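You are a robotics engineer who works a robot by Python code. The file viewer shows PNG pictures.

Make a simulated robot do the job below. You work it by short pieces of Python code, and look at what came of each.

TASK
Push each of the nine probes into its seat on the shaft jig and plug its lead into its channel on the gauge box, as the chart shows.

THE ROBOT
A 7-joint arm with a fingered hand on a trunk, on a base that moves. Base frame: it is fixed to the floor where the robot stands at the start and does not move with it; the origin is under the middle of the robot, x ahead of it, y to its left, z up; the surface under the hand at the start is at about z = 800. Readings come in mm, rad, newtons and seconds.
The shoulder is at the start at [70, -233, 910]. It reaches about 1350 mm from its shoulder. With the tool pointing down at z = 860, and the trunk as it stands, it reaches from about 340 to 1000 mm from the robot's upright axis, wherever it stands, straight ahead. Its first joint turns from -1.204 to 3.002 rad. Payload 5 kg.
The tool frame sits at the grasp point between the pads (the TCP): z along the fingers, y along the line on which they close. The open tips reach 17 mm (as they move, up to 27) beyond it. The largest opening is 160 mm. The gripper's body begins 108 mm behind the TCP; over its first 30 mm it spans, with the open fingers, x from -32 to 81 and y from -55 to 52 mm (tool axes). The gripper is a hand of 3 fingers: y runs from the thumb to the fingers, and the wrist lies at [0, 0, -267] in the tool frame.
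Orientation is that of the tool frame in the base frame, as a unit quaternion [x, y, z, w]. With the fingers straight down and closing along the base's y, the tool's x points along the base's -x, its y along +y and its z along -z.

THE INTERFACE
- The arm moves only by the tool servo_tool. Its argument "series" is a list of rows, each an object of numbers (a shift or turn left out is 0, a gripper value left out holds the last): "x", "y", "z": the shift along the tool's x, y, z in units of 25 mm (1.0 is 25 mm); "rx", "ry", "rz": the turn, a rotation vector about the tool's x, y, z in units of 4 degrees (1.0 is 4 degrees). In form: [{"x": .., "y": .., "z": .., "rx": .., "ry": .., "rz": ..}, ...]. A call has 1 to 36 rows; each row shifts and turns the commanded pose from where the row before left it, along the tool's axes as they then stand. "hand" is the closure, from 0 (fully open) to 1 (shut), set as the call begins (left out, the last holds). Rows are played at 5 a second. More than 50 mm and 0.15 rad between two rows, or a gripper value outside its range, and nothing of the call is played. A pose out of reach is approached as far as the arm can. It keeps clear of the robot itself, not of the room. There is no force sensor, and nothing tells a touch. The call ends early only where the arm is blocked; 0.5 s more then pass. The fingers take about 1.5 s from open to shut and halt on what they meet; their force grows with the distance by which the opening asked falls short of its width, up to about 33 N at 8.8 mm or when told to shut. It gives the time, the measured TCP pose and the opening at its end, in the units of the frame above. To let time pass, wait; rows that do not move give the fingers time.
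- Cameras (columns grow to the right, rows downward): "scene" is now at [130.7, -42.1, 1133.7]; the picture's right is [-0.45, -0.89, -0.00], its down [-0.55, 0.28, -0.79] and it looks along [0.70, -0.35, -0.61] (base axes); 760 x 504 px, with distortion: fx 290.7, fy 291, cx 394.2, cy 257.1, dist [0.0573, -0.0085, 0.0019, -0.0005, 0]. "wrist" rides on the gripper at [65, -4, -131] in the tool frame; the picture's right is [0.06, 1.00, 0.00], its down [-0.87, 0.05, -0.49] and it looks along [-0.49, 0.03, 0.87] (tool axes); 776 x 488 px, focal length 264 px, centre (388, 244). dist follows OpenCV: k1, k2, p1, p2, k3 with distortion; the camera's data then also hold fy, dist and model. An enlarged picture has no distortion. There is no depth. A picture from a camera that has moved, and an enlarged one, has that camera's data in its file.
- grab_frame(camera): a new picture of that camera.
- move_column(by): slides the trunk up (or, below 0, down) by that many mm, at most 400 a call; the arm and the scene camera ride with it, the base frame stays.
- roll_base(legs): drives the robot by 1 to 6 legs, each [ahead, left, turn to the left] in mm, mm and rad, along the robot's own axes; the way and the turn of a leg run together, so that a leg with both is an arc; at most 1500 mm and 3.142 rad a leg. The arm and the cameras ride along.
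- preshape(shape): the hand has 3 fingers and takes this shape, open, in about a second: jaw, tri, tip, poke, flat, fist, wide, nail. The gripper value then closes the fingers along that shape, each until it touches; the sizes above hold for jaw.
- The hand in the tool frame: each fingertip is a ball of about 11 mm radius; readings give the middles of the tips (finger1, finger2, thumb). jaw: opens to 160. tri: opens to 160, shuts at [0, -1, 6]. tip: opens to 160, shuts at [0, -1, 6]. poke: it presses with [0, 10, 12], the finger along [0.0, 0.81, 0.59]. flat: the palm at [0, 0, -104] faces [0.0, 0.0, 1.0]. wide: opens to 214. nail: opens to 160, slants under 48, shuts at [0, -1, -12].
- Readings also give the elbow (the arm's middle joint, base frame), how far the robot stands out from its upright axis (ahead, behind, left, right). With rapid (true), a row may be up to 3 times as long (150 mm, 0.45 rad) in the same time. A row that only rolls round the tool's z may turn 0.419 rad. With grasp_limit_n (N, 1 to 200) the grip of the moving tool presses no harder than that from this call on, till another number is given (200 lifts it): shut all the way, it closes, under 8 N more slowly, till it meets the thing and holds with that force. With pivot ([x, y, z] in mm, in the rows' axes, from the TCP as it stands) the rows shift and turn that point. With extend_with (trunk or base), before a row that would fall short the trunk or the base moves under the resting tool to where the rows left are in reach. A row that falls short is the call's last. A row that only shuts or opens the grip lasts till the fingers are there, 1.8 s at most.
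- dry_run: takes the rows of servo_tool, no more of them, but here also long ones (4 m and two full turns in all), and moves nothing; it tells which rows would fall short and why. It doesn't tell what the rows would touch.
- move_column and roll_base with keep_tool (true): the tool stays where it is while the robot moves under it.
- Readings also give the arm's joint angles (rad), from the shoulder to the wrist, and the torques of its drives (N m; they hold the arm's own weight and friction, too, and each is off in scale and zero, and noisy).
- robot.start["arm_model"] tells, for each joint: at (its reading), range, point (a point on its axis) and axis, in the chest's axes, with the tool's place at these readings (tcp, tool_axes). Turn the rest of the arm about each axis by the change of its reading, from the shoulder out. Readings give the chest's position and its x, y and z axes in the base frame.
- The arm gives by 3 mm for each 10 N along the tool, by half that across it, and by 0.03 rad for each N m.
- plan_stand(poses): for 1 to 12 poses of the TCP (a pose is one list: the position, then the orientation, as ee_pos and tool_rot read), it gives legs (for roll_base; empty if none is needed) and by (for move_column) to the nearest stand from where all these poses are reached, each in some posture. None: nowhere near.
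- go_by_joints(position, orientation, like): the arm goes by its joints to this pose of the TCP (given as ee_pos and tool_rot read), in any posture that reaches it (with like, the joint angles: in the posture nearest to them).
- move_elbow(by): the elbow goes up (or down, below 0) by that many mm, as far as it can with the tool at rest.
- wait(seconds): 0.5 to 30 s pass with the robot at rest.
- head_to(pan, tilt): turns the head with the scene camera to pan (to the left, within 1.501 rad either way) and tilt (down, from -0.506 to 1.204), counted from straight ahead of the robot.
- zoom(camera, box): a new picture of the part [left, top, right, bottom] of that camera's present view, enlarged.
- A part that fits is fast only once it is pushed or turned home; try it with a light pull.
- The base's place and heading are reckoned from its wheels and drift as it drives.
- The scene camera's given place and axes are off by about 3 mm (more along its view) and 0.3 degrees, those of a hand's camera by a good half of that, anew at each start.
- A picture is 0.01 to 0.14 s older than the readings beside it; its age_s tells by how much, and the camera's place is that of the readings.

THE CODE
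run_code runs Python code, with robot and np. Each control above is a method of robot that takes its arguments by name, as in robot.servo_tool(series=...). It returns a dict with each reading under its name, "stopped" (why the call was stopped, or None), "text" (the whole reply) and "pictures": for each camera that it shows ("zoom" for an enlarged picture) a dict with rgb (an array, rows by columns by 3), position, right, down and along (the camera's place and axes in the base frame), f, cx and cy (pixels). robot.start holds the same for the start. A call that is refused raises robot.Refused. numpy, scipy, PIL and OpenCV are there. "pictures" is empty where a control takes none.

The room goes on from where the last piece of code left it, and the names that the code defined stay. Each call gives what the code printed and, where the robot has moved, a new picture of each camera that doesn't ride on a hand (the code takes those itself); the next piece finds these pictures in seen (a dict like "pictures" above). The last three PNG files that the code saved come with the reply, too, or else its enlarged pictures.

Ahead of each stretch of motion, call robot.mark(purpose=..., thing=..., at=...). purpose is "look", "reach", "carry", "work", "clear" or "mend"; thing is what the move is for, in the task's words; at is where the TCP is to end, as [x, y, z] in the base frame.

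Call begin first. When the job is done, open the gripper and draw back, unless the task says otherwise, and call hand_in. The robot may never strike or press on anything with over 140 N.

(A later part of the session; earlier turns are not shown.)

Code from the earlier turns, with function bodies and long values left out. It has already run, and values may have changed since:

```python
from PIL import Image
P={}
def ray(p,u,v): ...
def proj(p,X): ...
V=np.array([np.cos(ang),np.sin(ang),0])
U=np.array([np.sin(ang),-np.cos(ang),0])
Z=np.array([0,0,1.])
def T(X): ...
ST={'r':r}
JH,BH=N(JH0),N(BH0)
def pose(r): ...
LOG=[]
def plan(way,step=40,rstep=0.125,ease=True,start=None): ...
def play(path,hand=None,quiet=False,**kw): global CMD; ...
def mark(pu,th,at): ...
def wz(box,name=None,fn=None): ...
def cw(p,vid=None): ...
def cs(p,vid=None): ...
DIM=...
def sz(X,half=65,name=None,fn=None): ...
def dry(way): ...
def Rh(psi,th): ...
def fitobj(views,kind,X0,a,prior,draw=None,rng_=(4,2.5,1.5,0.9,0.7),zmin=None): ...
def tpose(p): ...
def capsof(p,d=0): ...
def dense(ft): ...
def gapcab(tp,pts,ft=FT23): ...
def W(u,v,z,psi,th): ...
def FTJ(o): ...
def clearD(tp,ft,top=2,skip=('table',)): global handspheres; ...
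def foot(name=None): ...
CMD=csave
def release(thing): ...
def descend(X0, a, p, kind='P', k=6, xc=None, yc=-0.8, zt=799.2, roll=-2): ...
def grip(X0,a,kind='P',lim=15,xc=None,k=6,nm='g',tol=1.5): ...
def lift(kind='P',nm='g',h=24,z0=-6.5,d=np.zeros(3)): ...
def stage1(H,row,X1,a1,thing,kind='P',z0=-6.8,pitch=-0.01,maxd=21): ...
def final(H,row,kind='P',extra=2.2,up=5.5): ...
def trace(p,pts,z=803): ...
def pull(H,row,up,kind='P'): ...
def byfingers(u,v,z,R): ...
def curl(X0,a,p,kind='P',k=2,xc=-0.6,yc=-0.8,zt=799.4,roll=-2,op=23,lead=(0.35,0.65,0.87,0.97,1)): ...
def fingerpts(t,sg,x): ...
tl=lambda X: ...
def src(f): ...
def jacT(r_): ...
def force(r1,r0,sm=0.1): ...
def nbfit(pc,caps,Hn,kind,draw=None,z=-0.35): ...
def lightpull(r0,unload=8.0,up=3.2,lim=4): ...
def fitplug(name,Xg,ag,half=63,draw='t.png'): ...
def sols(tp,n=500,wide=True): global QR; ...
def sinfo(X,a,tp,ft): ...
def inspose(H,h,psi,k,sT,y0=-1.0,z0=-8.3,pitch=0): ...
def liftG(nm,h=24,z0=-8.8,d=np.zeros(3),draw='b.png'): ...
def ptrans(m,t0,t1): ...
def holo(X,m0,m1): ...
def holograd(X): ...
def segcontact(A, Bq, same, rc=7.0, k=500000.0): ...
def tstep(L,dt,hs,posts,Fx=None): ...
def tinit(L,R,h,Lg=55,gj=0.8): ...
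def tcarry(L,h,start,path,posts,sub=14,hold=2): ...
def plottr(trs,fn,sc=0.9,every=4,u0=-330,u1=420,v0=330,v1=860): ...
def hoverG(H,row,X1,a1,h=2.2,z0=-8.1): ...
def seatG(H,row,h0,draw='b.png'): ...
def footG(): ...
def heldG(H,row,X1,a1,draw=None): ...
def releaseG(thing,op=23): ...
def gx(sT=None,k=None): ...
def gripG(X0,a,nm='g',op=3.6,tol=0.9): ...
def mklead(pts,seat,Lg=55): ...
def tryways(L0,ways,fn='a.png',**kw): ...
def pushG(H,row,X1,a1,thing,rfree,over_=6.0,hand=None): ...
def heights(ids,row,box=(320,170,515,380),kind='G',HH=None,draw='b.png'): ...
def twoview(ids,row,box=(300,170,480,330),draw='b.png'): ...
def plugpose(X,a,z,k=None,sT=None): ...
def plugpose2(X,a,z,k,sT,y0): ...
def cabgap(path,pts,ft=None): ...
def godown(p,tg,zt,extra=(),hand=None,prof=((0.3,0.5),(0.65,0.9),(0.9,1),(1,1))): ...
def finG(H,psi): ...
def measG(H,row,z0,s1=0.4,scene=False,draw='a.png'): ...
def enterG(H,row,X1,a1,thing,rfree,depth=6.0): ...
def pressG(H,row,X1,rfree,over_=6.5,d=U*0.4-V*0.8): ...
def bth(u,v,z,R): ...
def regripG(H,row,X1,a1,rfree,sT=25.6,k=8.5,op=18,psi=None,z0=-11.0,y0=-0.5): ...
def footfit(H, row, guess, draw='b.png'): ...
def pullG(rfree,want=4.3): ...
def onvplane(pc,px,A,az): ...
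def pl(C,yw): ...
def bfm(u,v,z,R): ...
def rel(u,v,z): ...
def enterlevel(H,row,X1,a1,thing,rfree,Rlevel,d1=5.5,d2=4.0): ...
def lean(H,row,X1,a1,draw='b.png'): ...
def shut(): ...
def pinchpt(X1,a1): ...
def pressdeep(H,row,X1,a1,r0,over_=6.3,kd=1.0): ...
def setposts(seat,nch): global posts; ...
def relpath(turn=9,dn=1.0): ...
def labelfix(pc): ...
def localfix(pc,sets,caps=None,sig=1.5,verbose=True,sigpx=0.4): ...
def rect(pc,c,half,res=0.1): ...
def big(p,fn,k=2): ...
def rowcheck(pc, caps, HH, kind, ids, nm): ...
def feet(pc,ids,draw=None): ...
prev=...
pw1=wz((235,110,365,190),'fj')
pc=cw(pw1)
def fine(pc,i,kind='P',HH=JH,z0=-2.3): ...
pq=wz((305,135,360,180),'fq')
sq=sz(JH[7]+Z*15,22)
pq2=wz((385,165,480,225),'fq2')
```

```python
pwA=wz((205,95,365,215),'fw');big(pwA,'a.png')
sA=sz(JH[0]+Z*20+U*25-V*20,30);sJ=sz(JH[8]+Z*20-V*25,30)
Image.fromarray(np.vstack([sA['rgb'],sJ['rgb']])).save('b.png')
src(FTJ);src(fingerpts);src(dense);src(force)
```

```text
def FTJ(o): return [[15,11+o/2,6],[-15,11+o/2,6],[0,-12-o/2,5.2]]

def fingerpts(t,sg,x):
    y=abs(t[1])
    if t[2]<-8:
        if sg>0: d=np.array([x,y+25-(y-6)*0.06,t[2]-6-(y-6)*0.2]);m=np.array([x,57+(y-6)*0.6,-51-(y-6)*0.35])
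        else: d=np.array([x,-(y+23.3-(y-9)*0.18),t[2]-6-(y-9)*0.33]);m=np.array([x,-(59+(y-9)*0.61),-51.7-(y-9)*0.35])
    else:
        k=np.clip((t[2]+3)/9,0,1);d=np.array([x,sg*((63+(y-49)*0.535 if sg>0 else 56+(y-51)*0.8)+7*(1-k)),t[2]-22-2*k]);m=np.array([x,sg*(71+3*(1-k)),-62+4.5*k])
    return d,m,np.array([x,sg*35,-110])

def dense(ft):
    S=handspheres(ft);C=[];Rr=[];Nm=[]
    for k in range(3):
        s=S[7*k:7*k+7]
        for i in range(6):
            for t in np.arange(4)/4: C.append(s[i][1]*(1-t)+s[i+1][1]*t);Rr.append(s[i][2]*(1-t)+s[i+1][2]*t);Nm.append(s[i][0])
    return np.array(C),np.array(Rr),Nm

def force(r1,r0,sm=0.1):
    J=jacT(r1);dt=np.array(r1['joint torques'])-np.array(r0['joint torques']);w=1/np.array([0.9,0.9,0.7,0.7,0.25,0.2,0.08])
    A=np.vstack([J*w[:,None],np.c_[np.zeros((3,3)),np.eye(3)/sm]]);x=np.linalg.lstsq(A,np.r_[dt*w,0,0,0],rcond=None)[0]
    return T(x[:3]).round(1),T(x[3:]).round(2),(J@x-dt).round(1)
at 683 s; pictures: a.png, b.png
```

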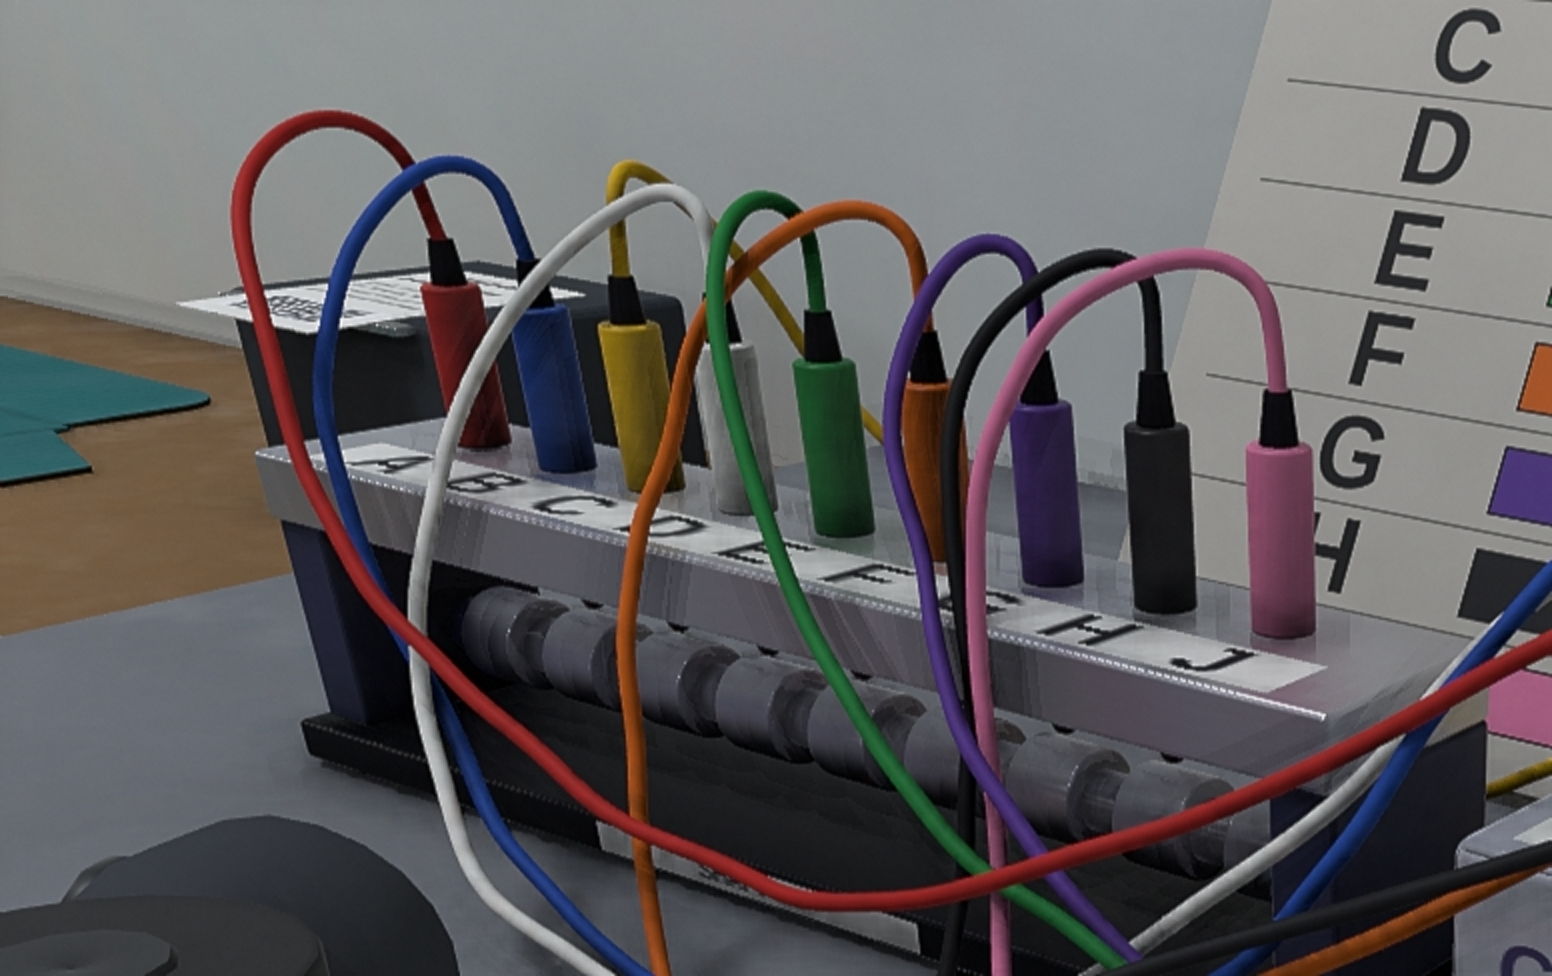

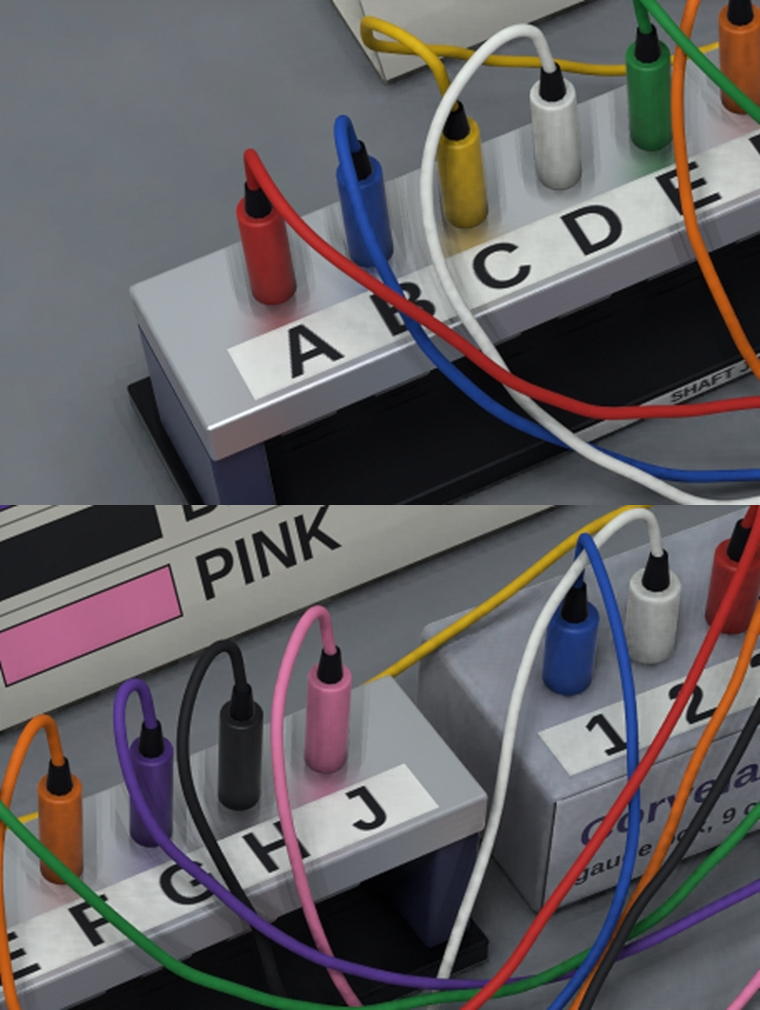

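```python
def tri(wp,sp_,sc):
    wc=cw(pwA);wc=dict(wc);wc['position']=np.array(wc['position'])+Z*2.4;sc=cs(sc,'s2');sp_=np.array(sp_,float);S=np.concatenate([np.linspace(a,b,15,endpoint=False) for a,b in zip(sp_,sp_[1:])]);out=[];j0=0
    for q in wp:
        o,d=ray(wc,q[0]/2,q[1]/2);d=d/np.linalg.norm(d);best=[]
        for j in range(j0,min(j0+45,len(S))):
            o2,d2=ray(sc,*S[j]);d2=d2/np.linalg.norm(d2);t=np.linalg.lstsq(np.c_[d,-d2],o2-o,rcond=None)[0];A_=o+d*t[0];B_=o2+d2*t[1];best.append((np.linalg.norm(A_-B_)+0.01*(j-j0),j,(A_+B_)/2))
        e,j0,X_=min(best,key=lambda x:x[0]);out.append(np.r_[T(X_),e])
    return np.array(out)
ra=tri([(438,238),(420,190),(390,145),(330,117),(275,138),(243,200),(255,300),(290,440),(345,550)],[(254,188),(250,160),(253,155),(265,178),(285,212),(320,255),(380,295),(450,335),(510,382)],sA)
ba=tri([(525,260),(505,200),(455,163),(400,185),(345,260),(322,370),(340,490)],[(358,148),(349,125),(343,121),(342,150),(355,200),(385,270),(415,335),(480,400)],sA)
pa_=tri([(1278,390),(1272,330),(1250,283),(1200,259),(1130,270),(1060,315),(1005,390),(978,480),(980,620)],[(330,145),(327,120),(317,105),(300,120),(284,165),(277,230),(283,310),(300,390),(325,460)],sJ)
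ka=tri([(1155,372),(1152,300),(1125,260),(1070,265),(1000,315),(957,390),(953,520)],[(241,182),(236,155),(225,141),(203,157),(186,205),(187,280),(210,345),(240,405)],sJ)
for n_,x in (('red',ra),('blue',ba),('pink',pa_),('black',ka)): print(n_);print(x.round(1))
```

```text
red
[[-200.   721.6  925.9    0.1]
 [-200.2  719.7  936.1    0.2]
 [-200.5  714.9  945.7    0.2]
 [-202.2  703.   951.7    0.3]
 [-201.3  688.6  948.2    0.5]
 [-193.8  673.3  937.8    0.5]
 [-178.5  661.   921.2    0.4]
 [-161.8  650.4  897.1    0.5]
 [-157.8  658.   876.8    8.5]]
blue
[[-169.3  720.3  924.7    0.1]
 [-171.6  719.8  936.9    0.2]
 [-175.6  712.   944.5    0.3]
 [-179.7  700.7  940.5    0.4]
 [-180.6  684.7  926.8    0.7]
 [-178.2  671.5  905.9    0.7]
 [-168.7  662.9  883.7    0.4]]
pink
[[ 39.6 719.9 925.1   0.1]
 [ 38.1 720.6 935.6   0.2]
 [ 34.3 719.3 943.5   0.1]
 [ 26.5 714.6 947.2   0.2]
 [ 16.6 706.3 945.    0.2]
 [  8.1 696.2 937.4   0.5]
 [  2.4 685.8 924.6   0.5]
 [  0.5 678.7 909.5   0.1]
 [  2.9 673.4 885.    0.6]]
black
[[  9.8 720.4 924.3   0. ]
 [  7.4 723.7 936.9   0.3]
 [  4.  720.2 943.9   0.4]
 [ -6.4 716.4 942.2   0.5]
 [-16.2 707.  933.3   0.8]
 [-20.9 697.9 919.9   0.1]
 [-17.3 689.2 897.    0.7]]
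at 683 s; pictures: none, as the robot has not moved
```

```python
OPV=100;FTV=FTJ(OPV);MID=np.array([0,61.,6.])
def vpose(i,psi,back,zc,th=0):
    R=Rh(psi,th);y=R[:,1].copy();y[2]=0;y/=np.linalg.norm(y);c=JH[i]+y*back;c[2]=zc;return c-R@MID,R
arches={'red':ra[:8,:3],'blue':ba[:,:3],'pink':pa_[:,:3],'black':ka[:,:3],'yel':np.array([(-140,721,925),(-141,730,945),(-138,755,945),(-128,790,900),(-115,825,840)],float)}
def vchk(x): return min((gapcab(x,a_,FTV)[0],k) for k,a_ in arches.items()),clearD(x,FTV,top=2)
for i,psi in((8,-45),(8,-35),(0,25),(0,30)):
    print(i,psi,[vchk(vpose(i,psi,b,z)) for b,z in((22,932),(0,926),(0,921))])
eJ=vpose(8,-42,20,931)
way=[W(200,540,1010,-50,60),W(90,640,1025,-44,20),vpose(8,-42,26,985),eJ]
path=plan(way,rstep=0.13);print(len(path),dry(path)[:300]);print([vchk(x) for x in path[-9:]])
```

```text
8 -45 [((12.7, 'pink'), [(12.7, 'J', 'f1tip'), (29.2, 'H', 'f1tip')]), ((0.4, 'pink'), [(0.5, 'J', 'f1tip'), (7.4, 'H', 'f1tip')]), ((0.8, 'pink'), [(-0.5, 'J', 'f1tip'), (5.6, 'H', 'f1tip')])]
8 -35 [((12.5, 'pink'), [(12.7, 'J', 'f2tip'), (25.9, 'H', 'f1tip')]), ((0.1, 'pink'), [(0.5, 'J', 'f2tip'), (5.0, 'H', 'f1tip')]), ((0.6, 'pink'), [(-0.5, 'J', 'f2tip'), (3.4, 'H', 'f1tip')])]
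0 25 [((14.3, 'red'), [(12.7, 'A', 'f2tip'), (22.9, 'B', 'f2tip')]), ((1.6, 'red'), [(0.5, 'A', 'f2tip'), (3.2, 'B', 'f2tip')]), ((1.9, 'red'), [(-0.5, 'A', 'f2tip'), (1.8, 'B', 'f2tip')])]
0 30 [((14.2, 'red'), [(12.7, 'A', 'f2tip'), (24.7, 'B', 'f2tip')]), ((1.4, 'red'), [(0.5, 'A', 'f2tip'), (4.2, 'B', 'f2tip')]), ((1.8, 'red'), [(-0.5, 'A', 'f2tip'), (2.7, 'B', 'f2tip')])]
16 every row is in reach
fingertips at the last pose, as now bent (base frame): [[703.0, -317.0, 931.0], [677.0, -332.0, 930.0], [604.0, -164.0, 932.0]]
[((177.5, 'pink'), [(131.3, '4', 'f2tip'), (131.4, '3', 'f2tip')]), ((152.5, 'pink'), [(122.9, '3', 'f2tip'), (124.8, '2', 'f2tip')]), ((127.8, 'pink'), [(115.9, '2', 'f2tip'), (119.0, '3', 'f2tip')]), ((104.6, 'pink'), [(110.3, '1', 'f2tip'), (111.9, '2', 'f2tip')]), ((75.4, 'pink'), [(87.3, 'J', 'f1tip'), (101.3, '1', 'f2tip')]), ((51.0, 'pink'), [(65.4, 'J', 'f1tip'), (75.7, 'H', 'f1tip')]), ((32.5, 'pink'), [(45.0, 'J', 'f2tip'), (54.1, 'H', 'f1tip')]), ((15.4, 'pink'), [(19.3, 'J', 'f2tip'), (32.8, 'H', 'f1tip')]), ((11.0, 'pink'), [(10.9, 'J', 'f1tip'), (26.2, 'H', 'f1tip')])]
at 683 s; pictures: scene
```

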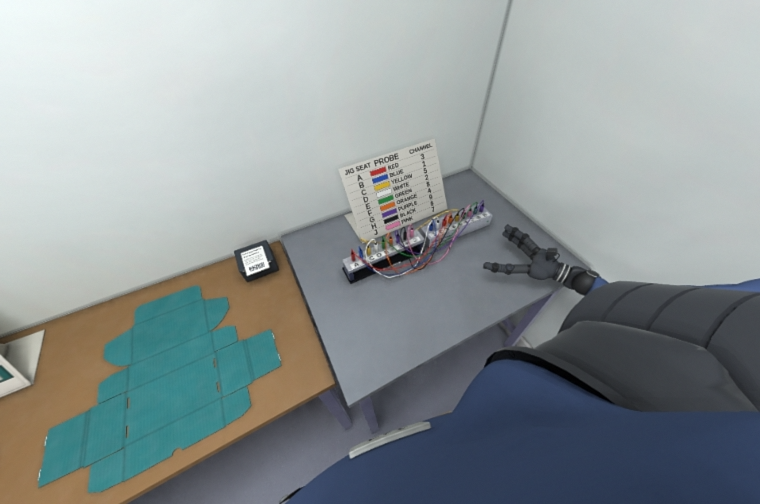

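```python
eJ=vpose(8,-42,19,929);eJ=(eJ[0]+U*2.3-V*2.5,eJ[1])
way[-1]=eJ;path=plan(way,rstep=0.13)
mark('mend','pink probe',vpose(8,-42,0,919)[0])
r=play(path,hand=1-OPV/160);r0=r;print(r['fingertips'])
p=robot.grab_frame(camera='wrist')['pictures']['wrist'];Image.fromarray(p['rgb']).save('a.png');uv=proj(cw(p),JH[8]+Z*25)[0];print(uv)
p=wz((int(uv[0]-90),int(uv[1]-70),int(uv[0]+70),int(uv[1]+70)),'vj');big(p,'b.png')
```

```text
t 690.4 T [ 11.2 688.6 932.8] err [-2.6  3.1 -2.2] erot [0.22 0.29 0.14] open 98.9 q [1.3, 1.01, -1.59, 1.72, -1.34, -0.18, 2.98] trunk 57.0
[[14.9, 60.1, 6.4], [-15.0, 59.9, 6.7], [0.1, -62.8, 5.1]]
[452.03 210.01]
at 690 s; pictures: scene, a.png, b.png
```

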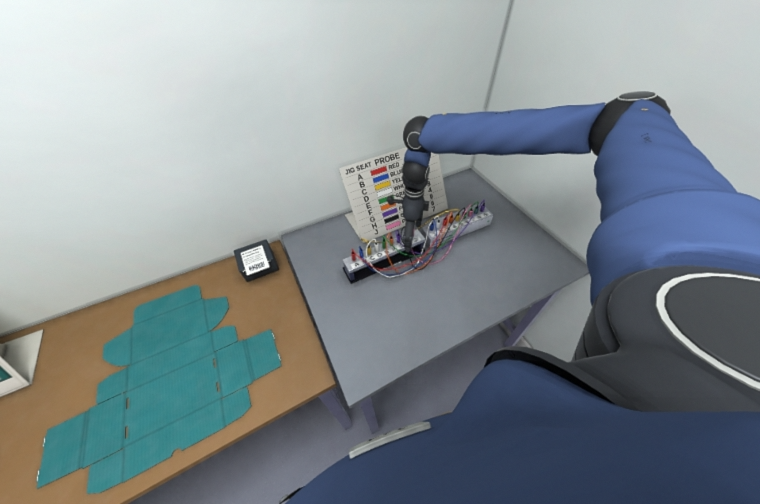

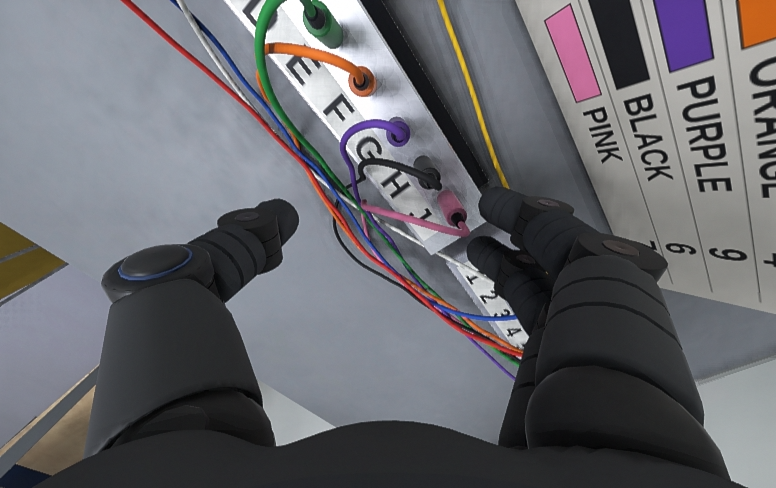

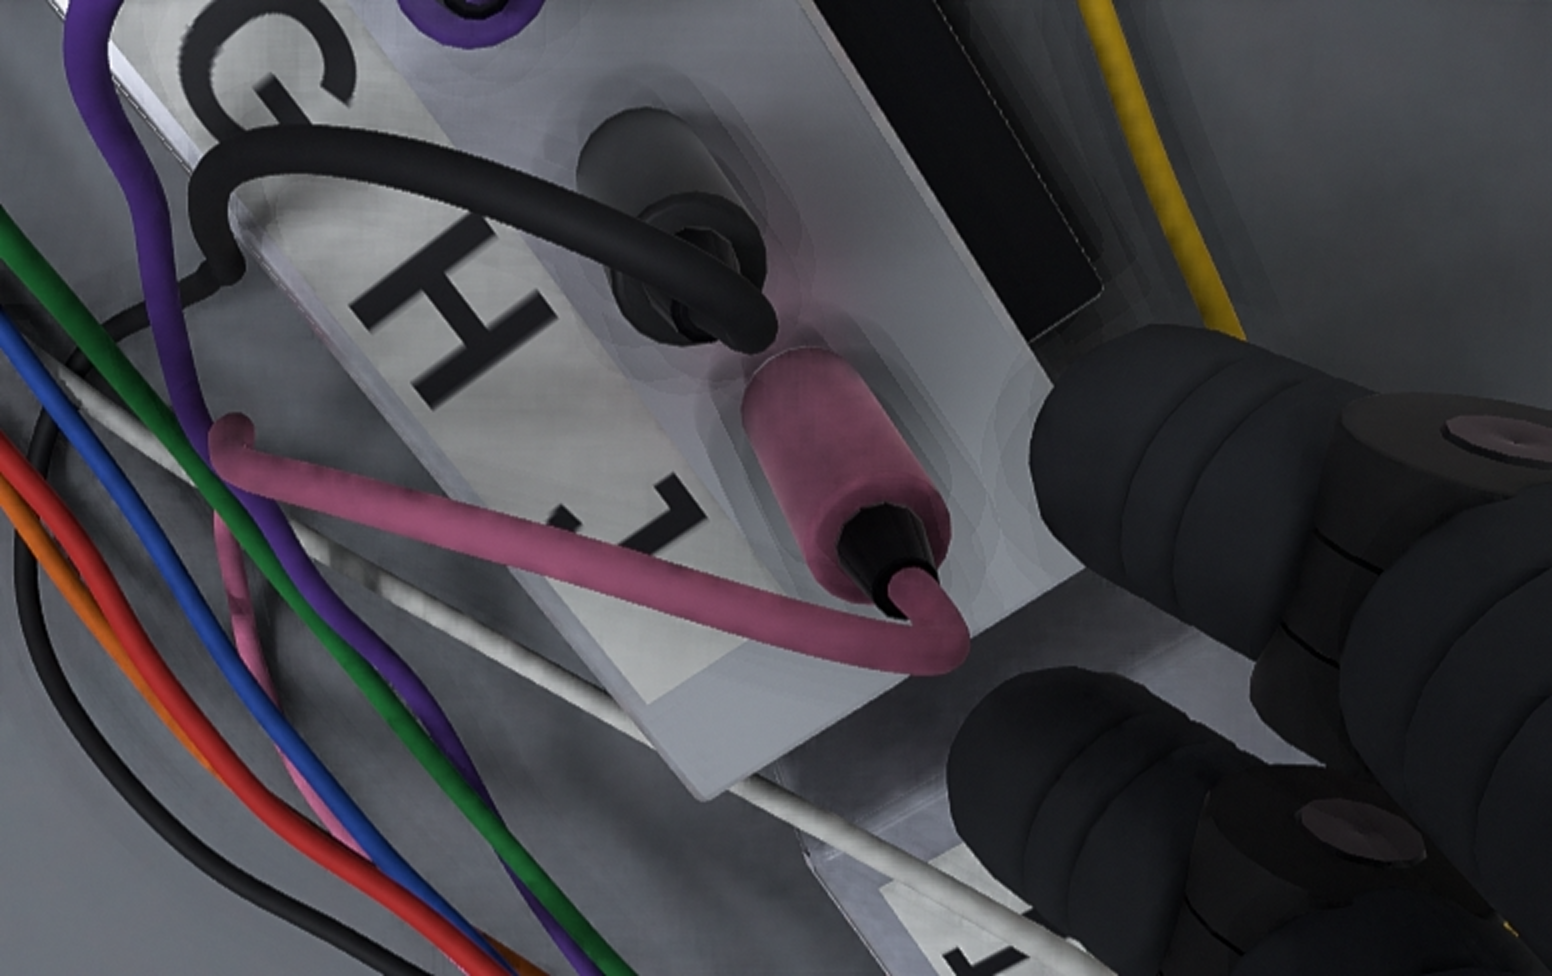

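```python
def vfit(i,p,dz=0.0,draw='a.png'):
    pc=cw(p);caps=capsof(p);Hh=JH[i];pr=lambda X,a:np.r_[(X[2]-Hh[2]-dz)/0.3,a[:2]/0.01]
    X_,a_,q=fitobj([(pc,caps)],'P',Hh+Z*dz,-Z,pr,draw,rng_=(4,3,2,1.2,0.8,0.6),zmin=Hh[2]+0.5)
    pt,Rt=tpose(p);sh=X_-a_*36.5;ft=np.array(ST['r']['fingertips']);mid=(ft[0]+ft[1])/2;mid[0]=0
    rel=Rt.T@(sh-pt)-mid;print('ABCDEFGHJ'[i],'off seat',T(X_-Hh).round(2),T(a_).round(3),q,'shoulder from the tips (tool)',rel.round(2),'tips z',(pt+Rt@mid)[2].round(1));return rel,(pt,Rt)
rel,tp=vfit(8,p,0.3);vfit(7,p,-0.3,None);print(cw(p)['f'])
```

```text
J off seat [0.63 0.2  0.34] [-0.  0. -1.] (83, 0.96) shoulder from the tips (tool) [  0.83 -16.79  12.33] tips z 927.5
H off seat [ 0.91  0.18 -0.29] [-0.  0. -1.] (69, 0.84) shoulder from the tips (tool) [ 23.2  -36.48  13.12] tips z 927.5
920.4461526005872
at 690 s; pictures: a.png
```

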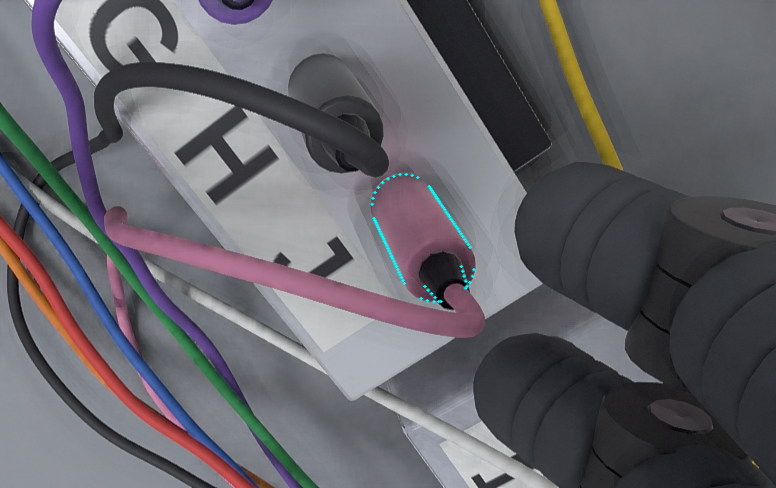

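```python
p0,R_=CMD;d=R_@np.array([rel[0],rel[1]-0.5,rel[2]-9.5])
r0=play([(p0+d*t,R_) for t in (0.3,0.75,1.0)])
uv=proj(cw(robot.grab_frame(camera='wrist')['pictures']['wrist']),JH[8]+Z*25)[0]
BX=(int(uv[0]-90),int(uv[1]-70),int(uv[0]+70),int(uv[1]+70));p=wz(BX,'vj');big(p,'b.png')
rel,tp=vfit(8,p,0.3);vfit(7,p,-0.3,None)
```

```text
t 691.3 T [ -1.5 677.6 932. ] err [-3.1  4.4 -0.2] erot [0.38 0.26 0.14] open 98.9 q [1.28, 1.01, -1.58, 1.75, -1.34, -0.2, 3.02] trunk 57.0
J off seat [-0.4  -0.79  0.3 ] [-0.   -0.01 -1.  ] (45, 0.96) shoulder from the tips (tool) [-1.39 -0.77 10.07] tips z 925.2
H off seat [ 0.95 -0.97 -0.34] [ 0.   -0.01 -1.  ] (68, 0.82) shoulder from the tips (tool) [ 20.09 -19.76  10.89] tips z 925.2
at 691 s; pictures: scene, b.png, a.png
```

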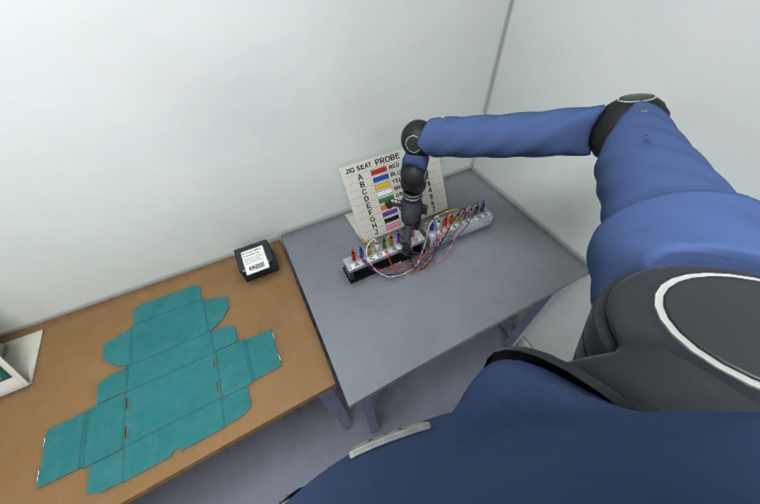

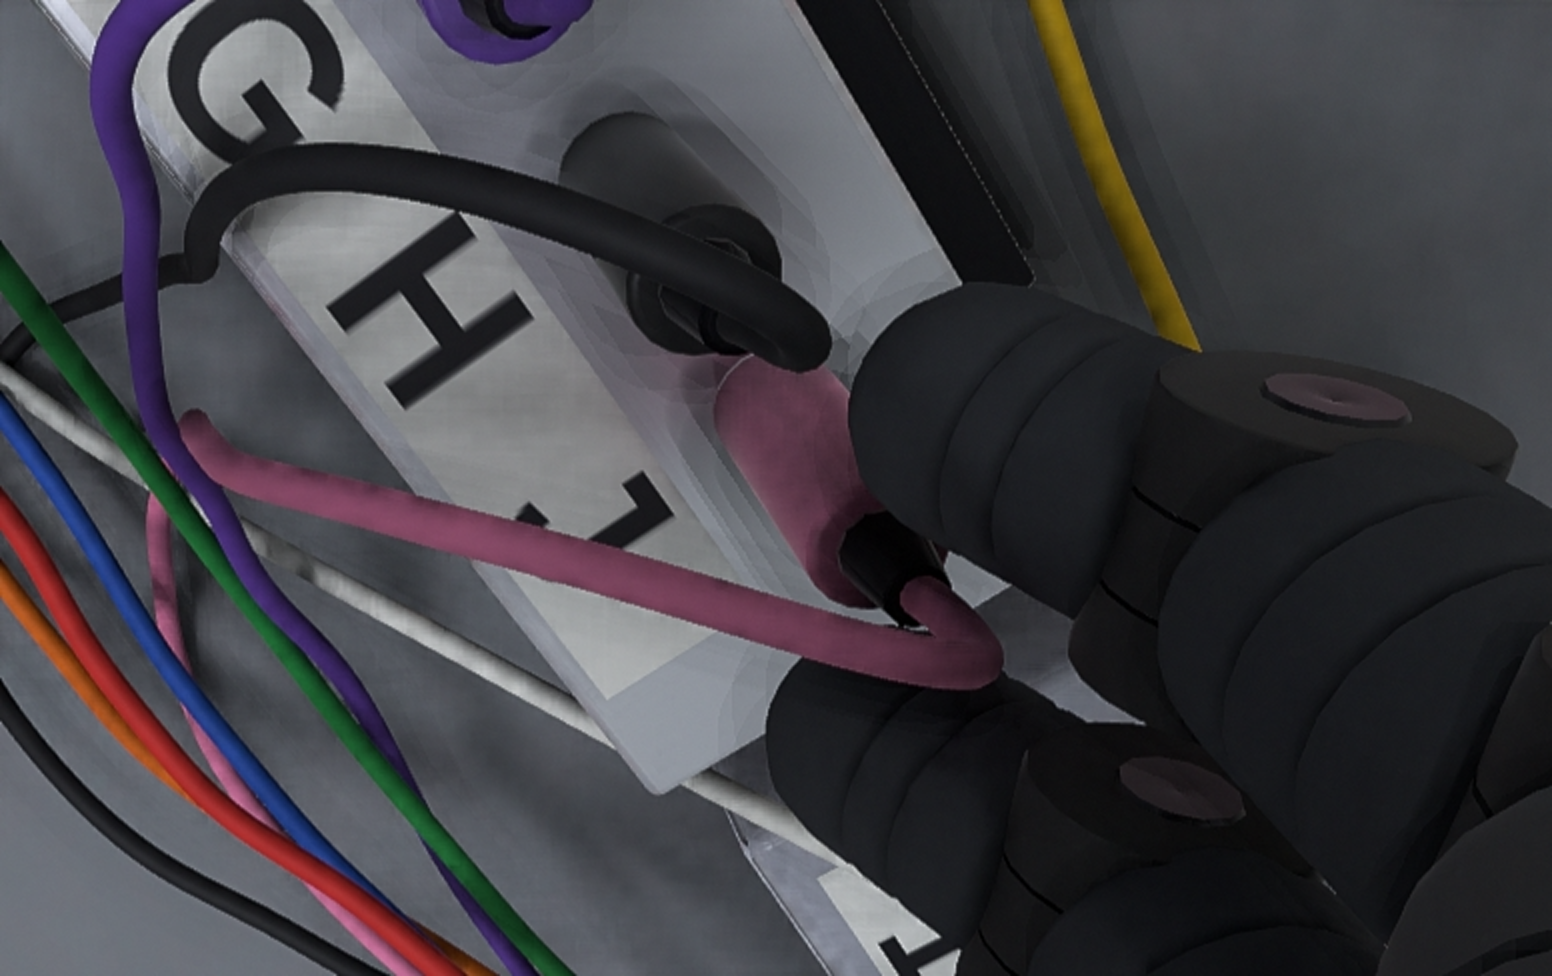

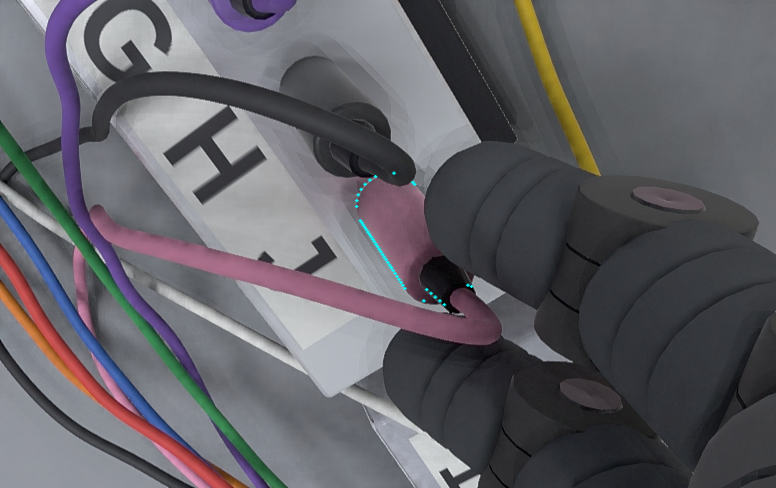

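```python
p0,R_=CMD;d=R_@np.array([-1.6,-0.5,0])
r=play([(p0+d-Z*1.0,R_),(p0+d-Z*4,R_),(p0+d-Z*7,R_),(p0+d-Z*10,R_)]);print(force(r,r0),r['fingertips'])
p=wz(BX,'vj');big(p,'b.png');rel,tp=vfit(8,p,0.0);vfit(7,p,-0.3,None)
```

```text
t 692.6 T [ -0.3 675.1 922.8] err [-2.7  3.3  0.6] erot [0.32 0.35 0.03] open 99.2 q [1.27, 1.01, -1.59, 1.74, -1.32, -0.21, 3.01] trunk 57.0
(array([ 0.2,  0. , -2.9]), array([ 0.02,  0.01, -0.01]), array([ 0.1, -1. ,  0.1, -0.7, -0.1,  0. , -0. ])) [[14.4, 60.7, 7.1], [-15.0, 59.9, 6.7], [0.1, -62.8, 5.1]]
J off seat [ 3.14 -0.31  0.  ] [-0. -0. -1.] (33, 0.94) shoulder from the tips (tool) [-2.27  1.87  1.58] tips z 916.5
H off seat [ 0.99 -0.18 -0.34] [ 0. -0. -1.] (65, 0.86) shoulder from the tips (tool) [ 21.98 -19.21   2.06] tips z 916.5
at 693 s; pictures: scene, b.png, a.png
```

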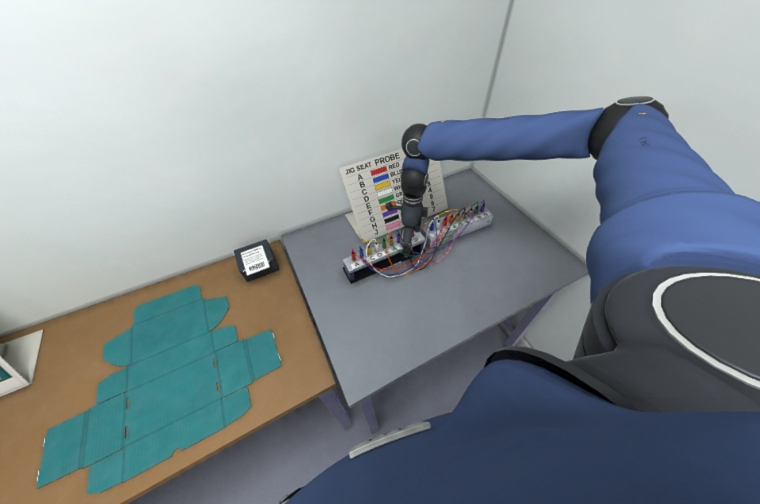

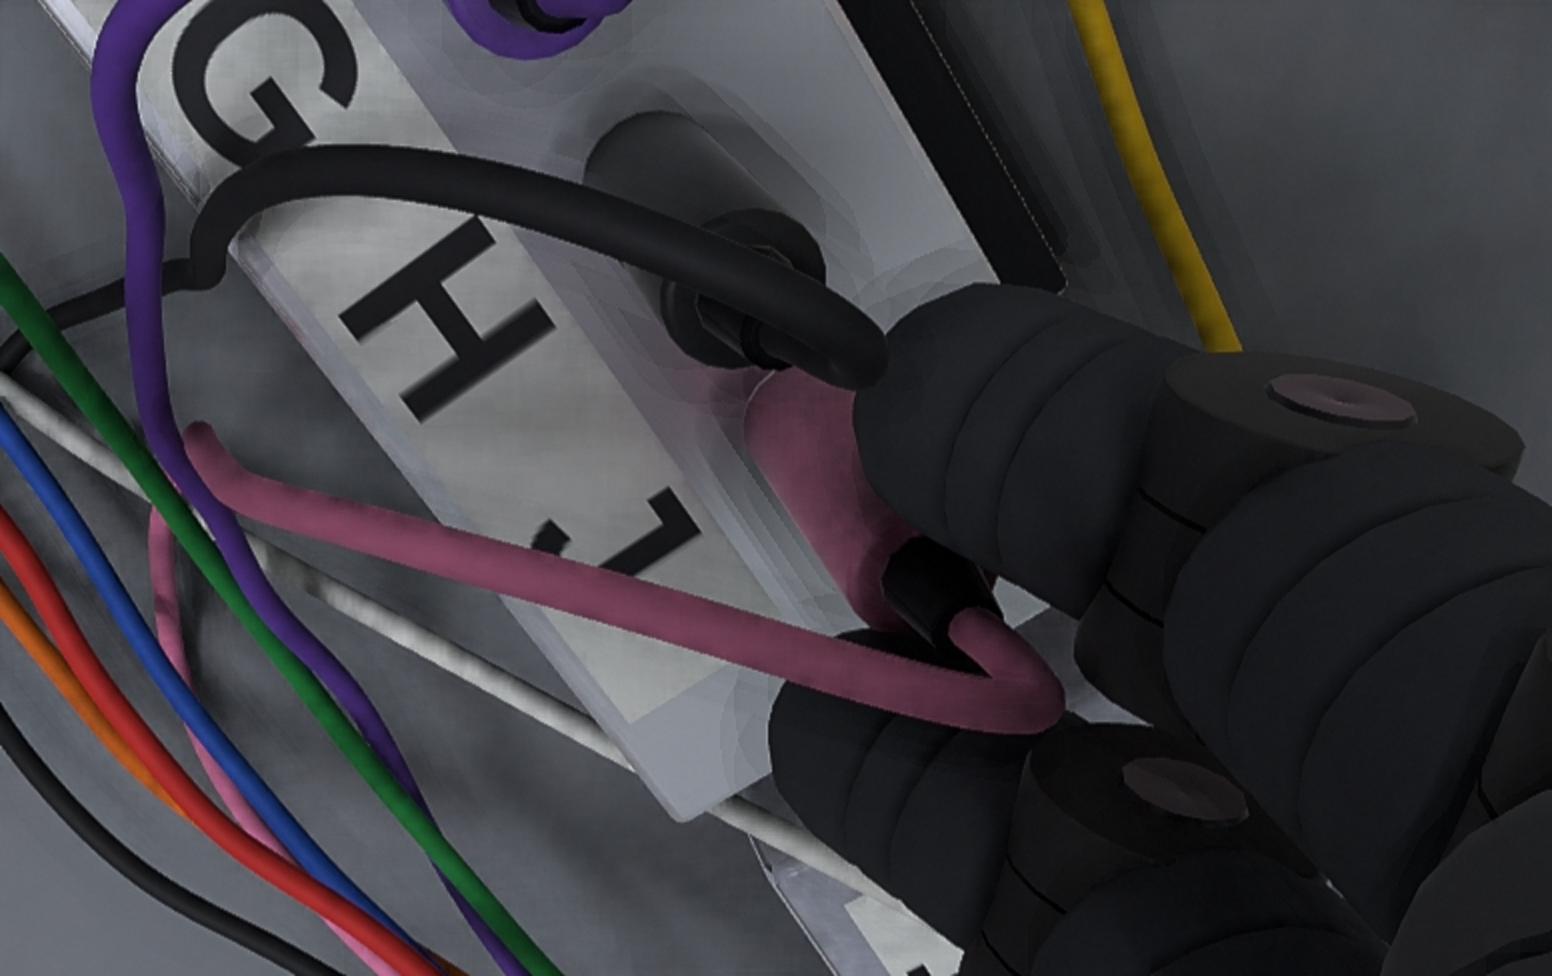

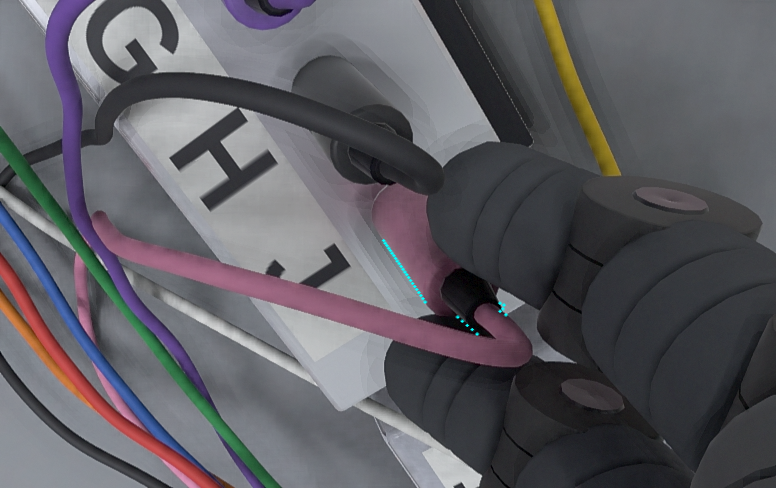

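```python
p0,R_=CMD;midc=p0+R_@np.array([0,60.3,6.8]);xh=R_[:,0].copy();yh=R_[:,1].copy()
def leanpose(t,dz,c=None): 
    R=Rh(-42,22*t);return (midc if c is None else c)+(-1.6*xh+1.5*yh)*t+Z*dz-R@np.array([0,60.3,6.8]),R
path=[leanpose(0.1,2.0),leanpose(0.4,3.0),leanpose(0.75,3.2),leanpose(1,3.0)]
print(dry(path)[:60],[vchk(x) for x in path])
r0=play(path);print(force(r0,LOG[-2][2])[0])
uv=proj(cw(robot.grab_frame(camera='wrist')['pictures']['wrist']),JH[8]+Z*25)[0]
BX=(int(uv[0]-90),int(uv[1]-70),int(uv[0]+70),int(uv[1]+70));p=wz(BX,'vj');big(p,'b.png')
def vrel(p,i,ref):
    pc=cw(p);caps=capsof(p);Hh=JH[ref];pr=lambda X,a:np.r_[(X[2]-Hh[2]+0.3)/0.3,a[:2]/0.01]
    X_,a_,q=fitobj([(pc,caps)],'P',Hh-Z*0.3,-Z,pr,'a.png',rng_=(4,3,2,1.2,0.8,0.6),zmin=Hh[2]+0.5);pt,Rt=tpose(p);pt=pt-(X_-Hh+Z*0.3);sh=JH[i]+Z*36.2
    y_=Rt[:,1].copy();y_[2]=0;y_/=np.linalg.norm(y_);x_=np.cross(Z,y_)
    print('ref',T(X_-Hh).round(1),q,'tips from the shoulder (x,y,up)',[np.array([(pt+Rt@np.array(f)-sh)@e for e in (x_,y_,Z)]).round(1) for f in ST['r']['fingertips'][:2]])
vrel(p,8,7)
```

```text
every row is in reach
fingertips at the last pose, as now be [((-2.9, 'pink'), [(-5.2, 'J', 'f1tip'), (6.9, 'H', 'f1tip')]), ((-4.5, 'pink'), [(-4.8, 'J', 'f1tip'), (8.4, 'H', 'f1tip')]), ((-6.1, 'pink'), [(-6.0, 'J', 'f1tip'), (10.2, 'H', 'f1tip')]), ((-6.9, 'pink'), [(-6.9, 'J', 'f1tip'), (11.4, 'H', 'f1tip')])]
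t 694.6 T [  4.7 673.5 925. ] err [-1.8  3.4  0.3] erot [0.22 0.06 0.17] open 100.7 q [1.12, 1.23, -1.51, 1.85, -0.88, -0.13, 2.81] trunk 57.0
[ 1.4 -0.8 -1.5]
ref [ 2.4  0.8 -0.3] (73, 0.82) tips from the shoulder (x,y,up) [array([11.5,  1.8,  9.8]), array([-15.5,   2.9,  -2.1])]
at 695 s; pictures: scene, b.png, a.png
```

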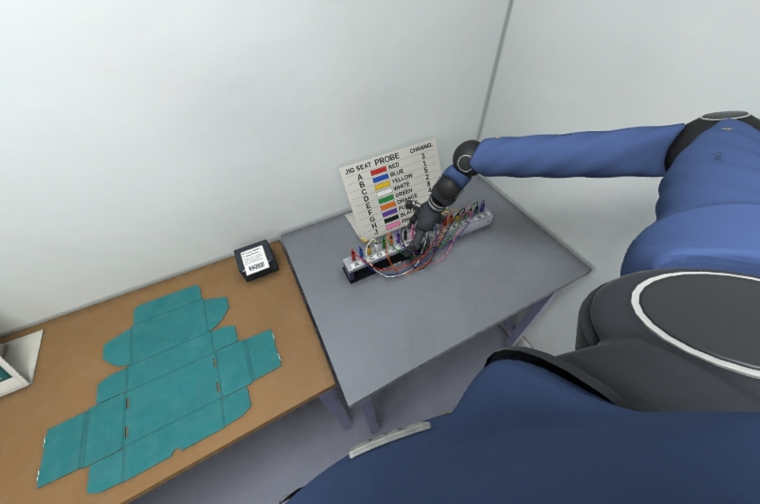

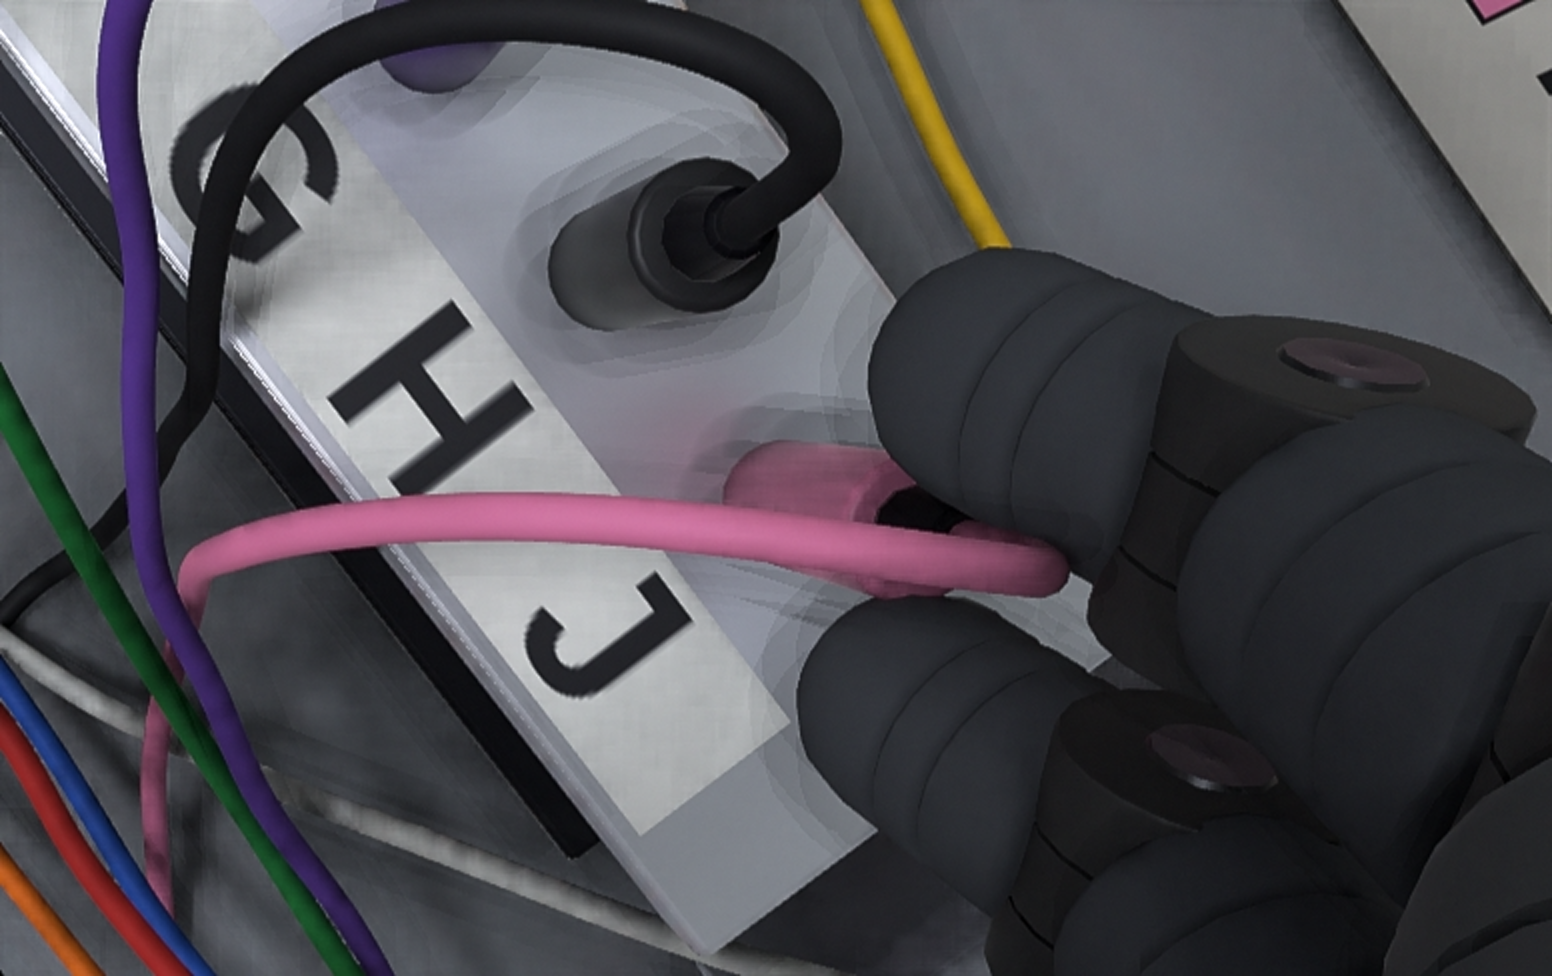

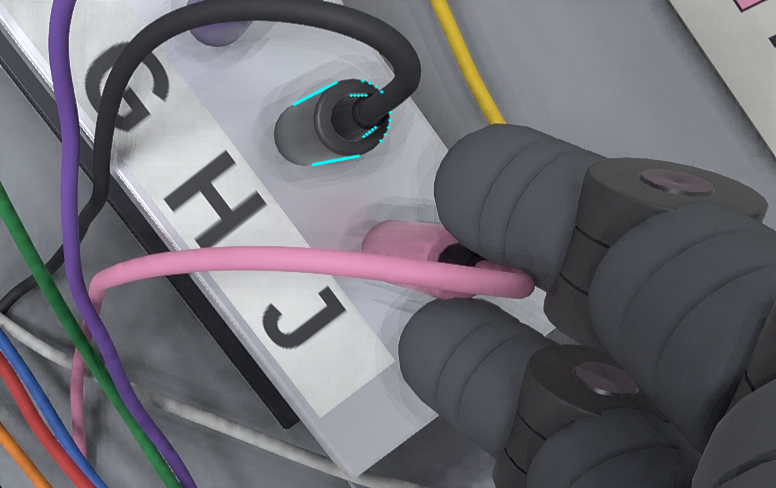

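```python
p0,R_=CMD;d=-yh*0.8
r=play([(p0+d-Z*z_,R_) for z_ in (2,5,8,10)]);print(force(r,r0),r['fingertips'])
p=wz(BX,'vj');big(p,'b.png');vrel(p,8,7)
```

```text
t 695.9 T [  4.2 673.7 917. ] err [-1.7  4.1  2.3] erot [ 0.6  -0.06  0.02] open 101.1 q [1.11, 1.22, -1.51, 1.85, -0.87, -0.14, 2.8] trunk 57.0
(array([-1.1, -1.5, -3.1]), array([-0.  ,  0.01, -0.05]), array([-0.1, -0.5,  0.4, -0.4, -0.1,  0. , -0. ])) [[15.3, 62.6, 6.2], [-15.1, 60.5, 6.7], [0.1, -62.8, 5.1]]
ref [-0.  -0.3 -0.3] (73, 0.86) tips from the shoulder (x,y,up) [array([12.9,  3.7,  2.4]), array([-15. ,   1.7,  -9.7])]
at 696 s; pictures: scene, b.png, a.png
```

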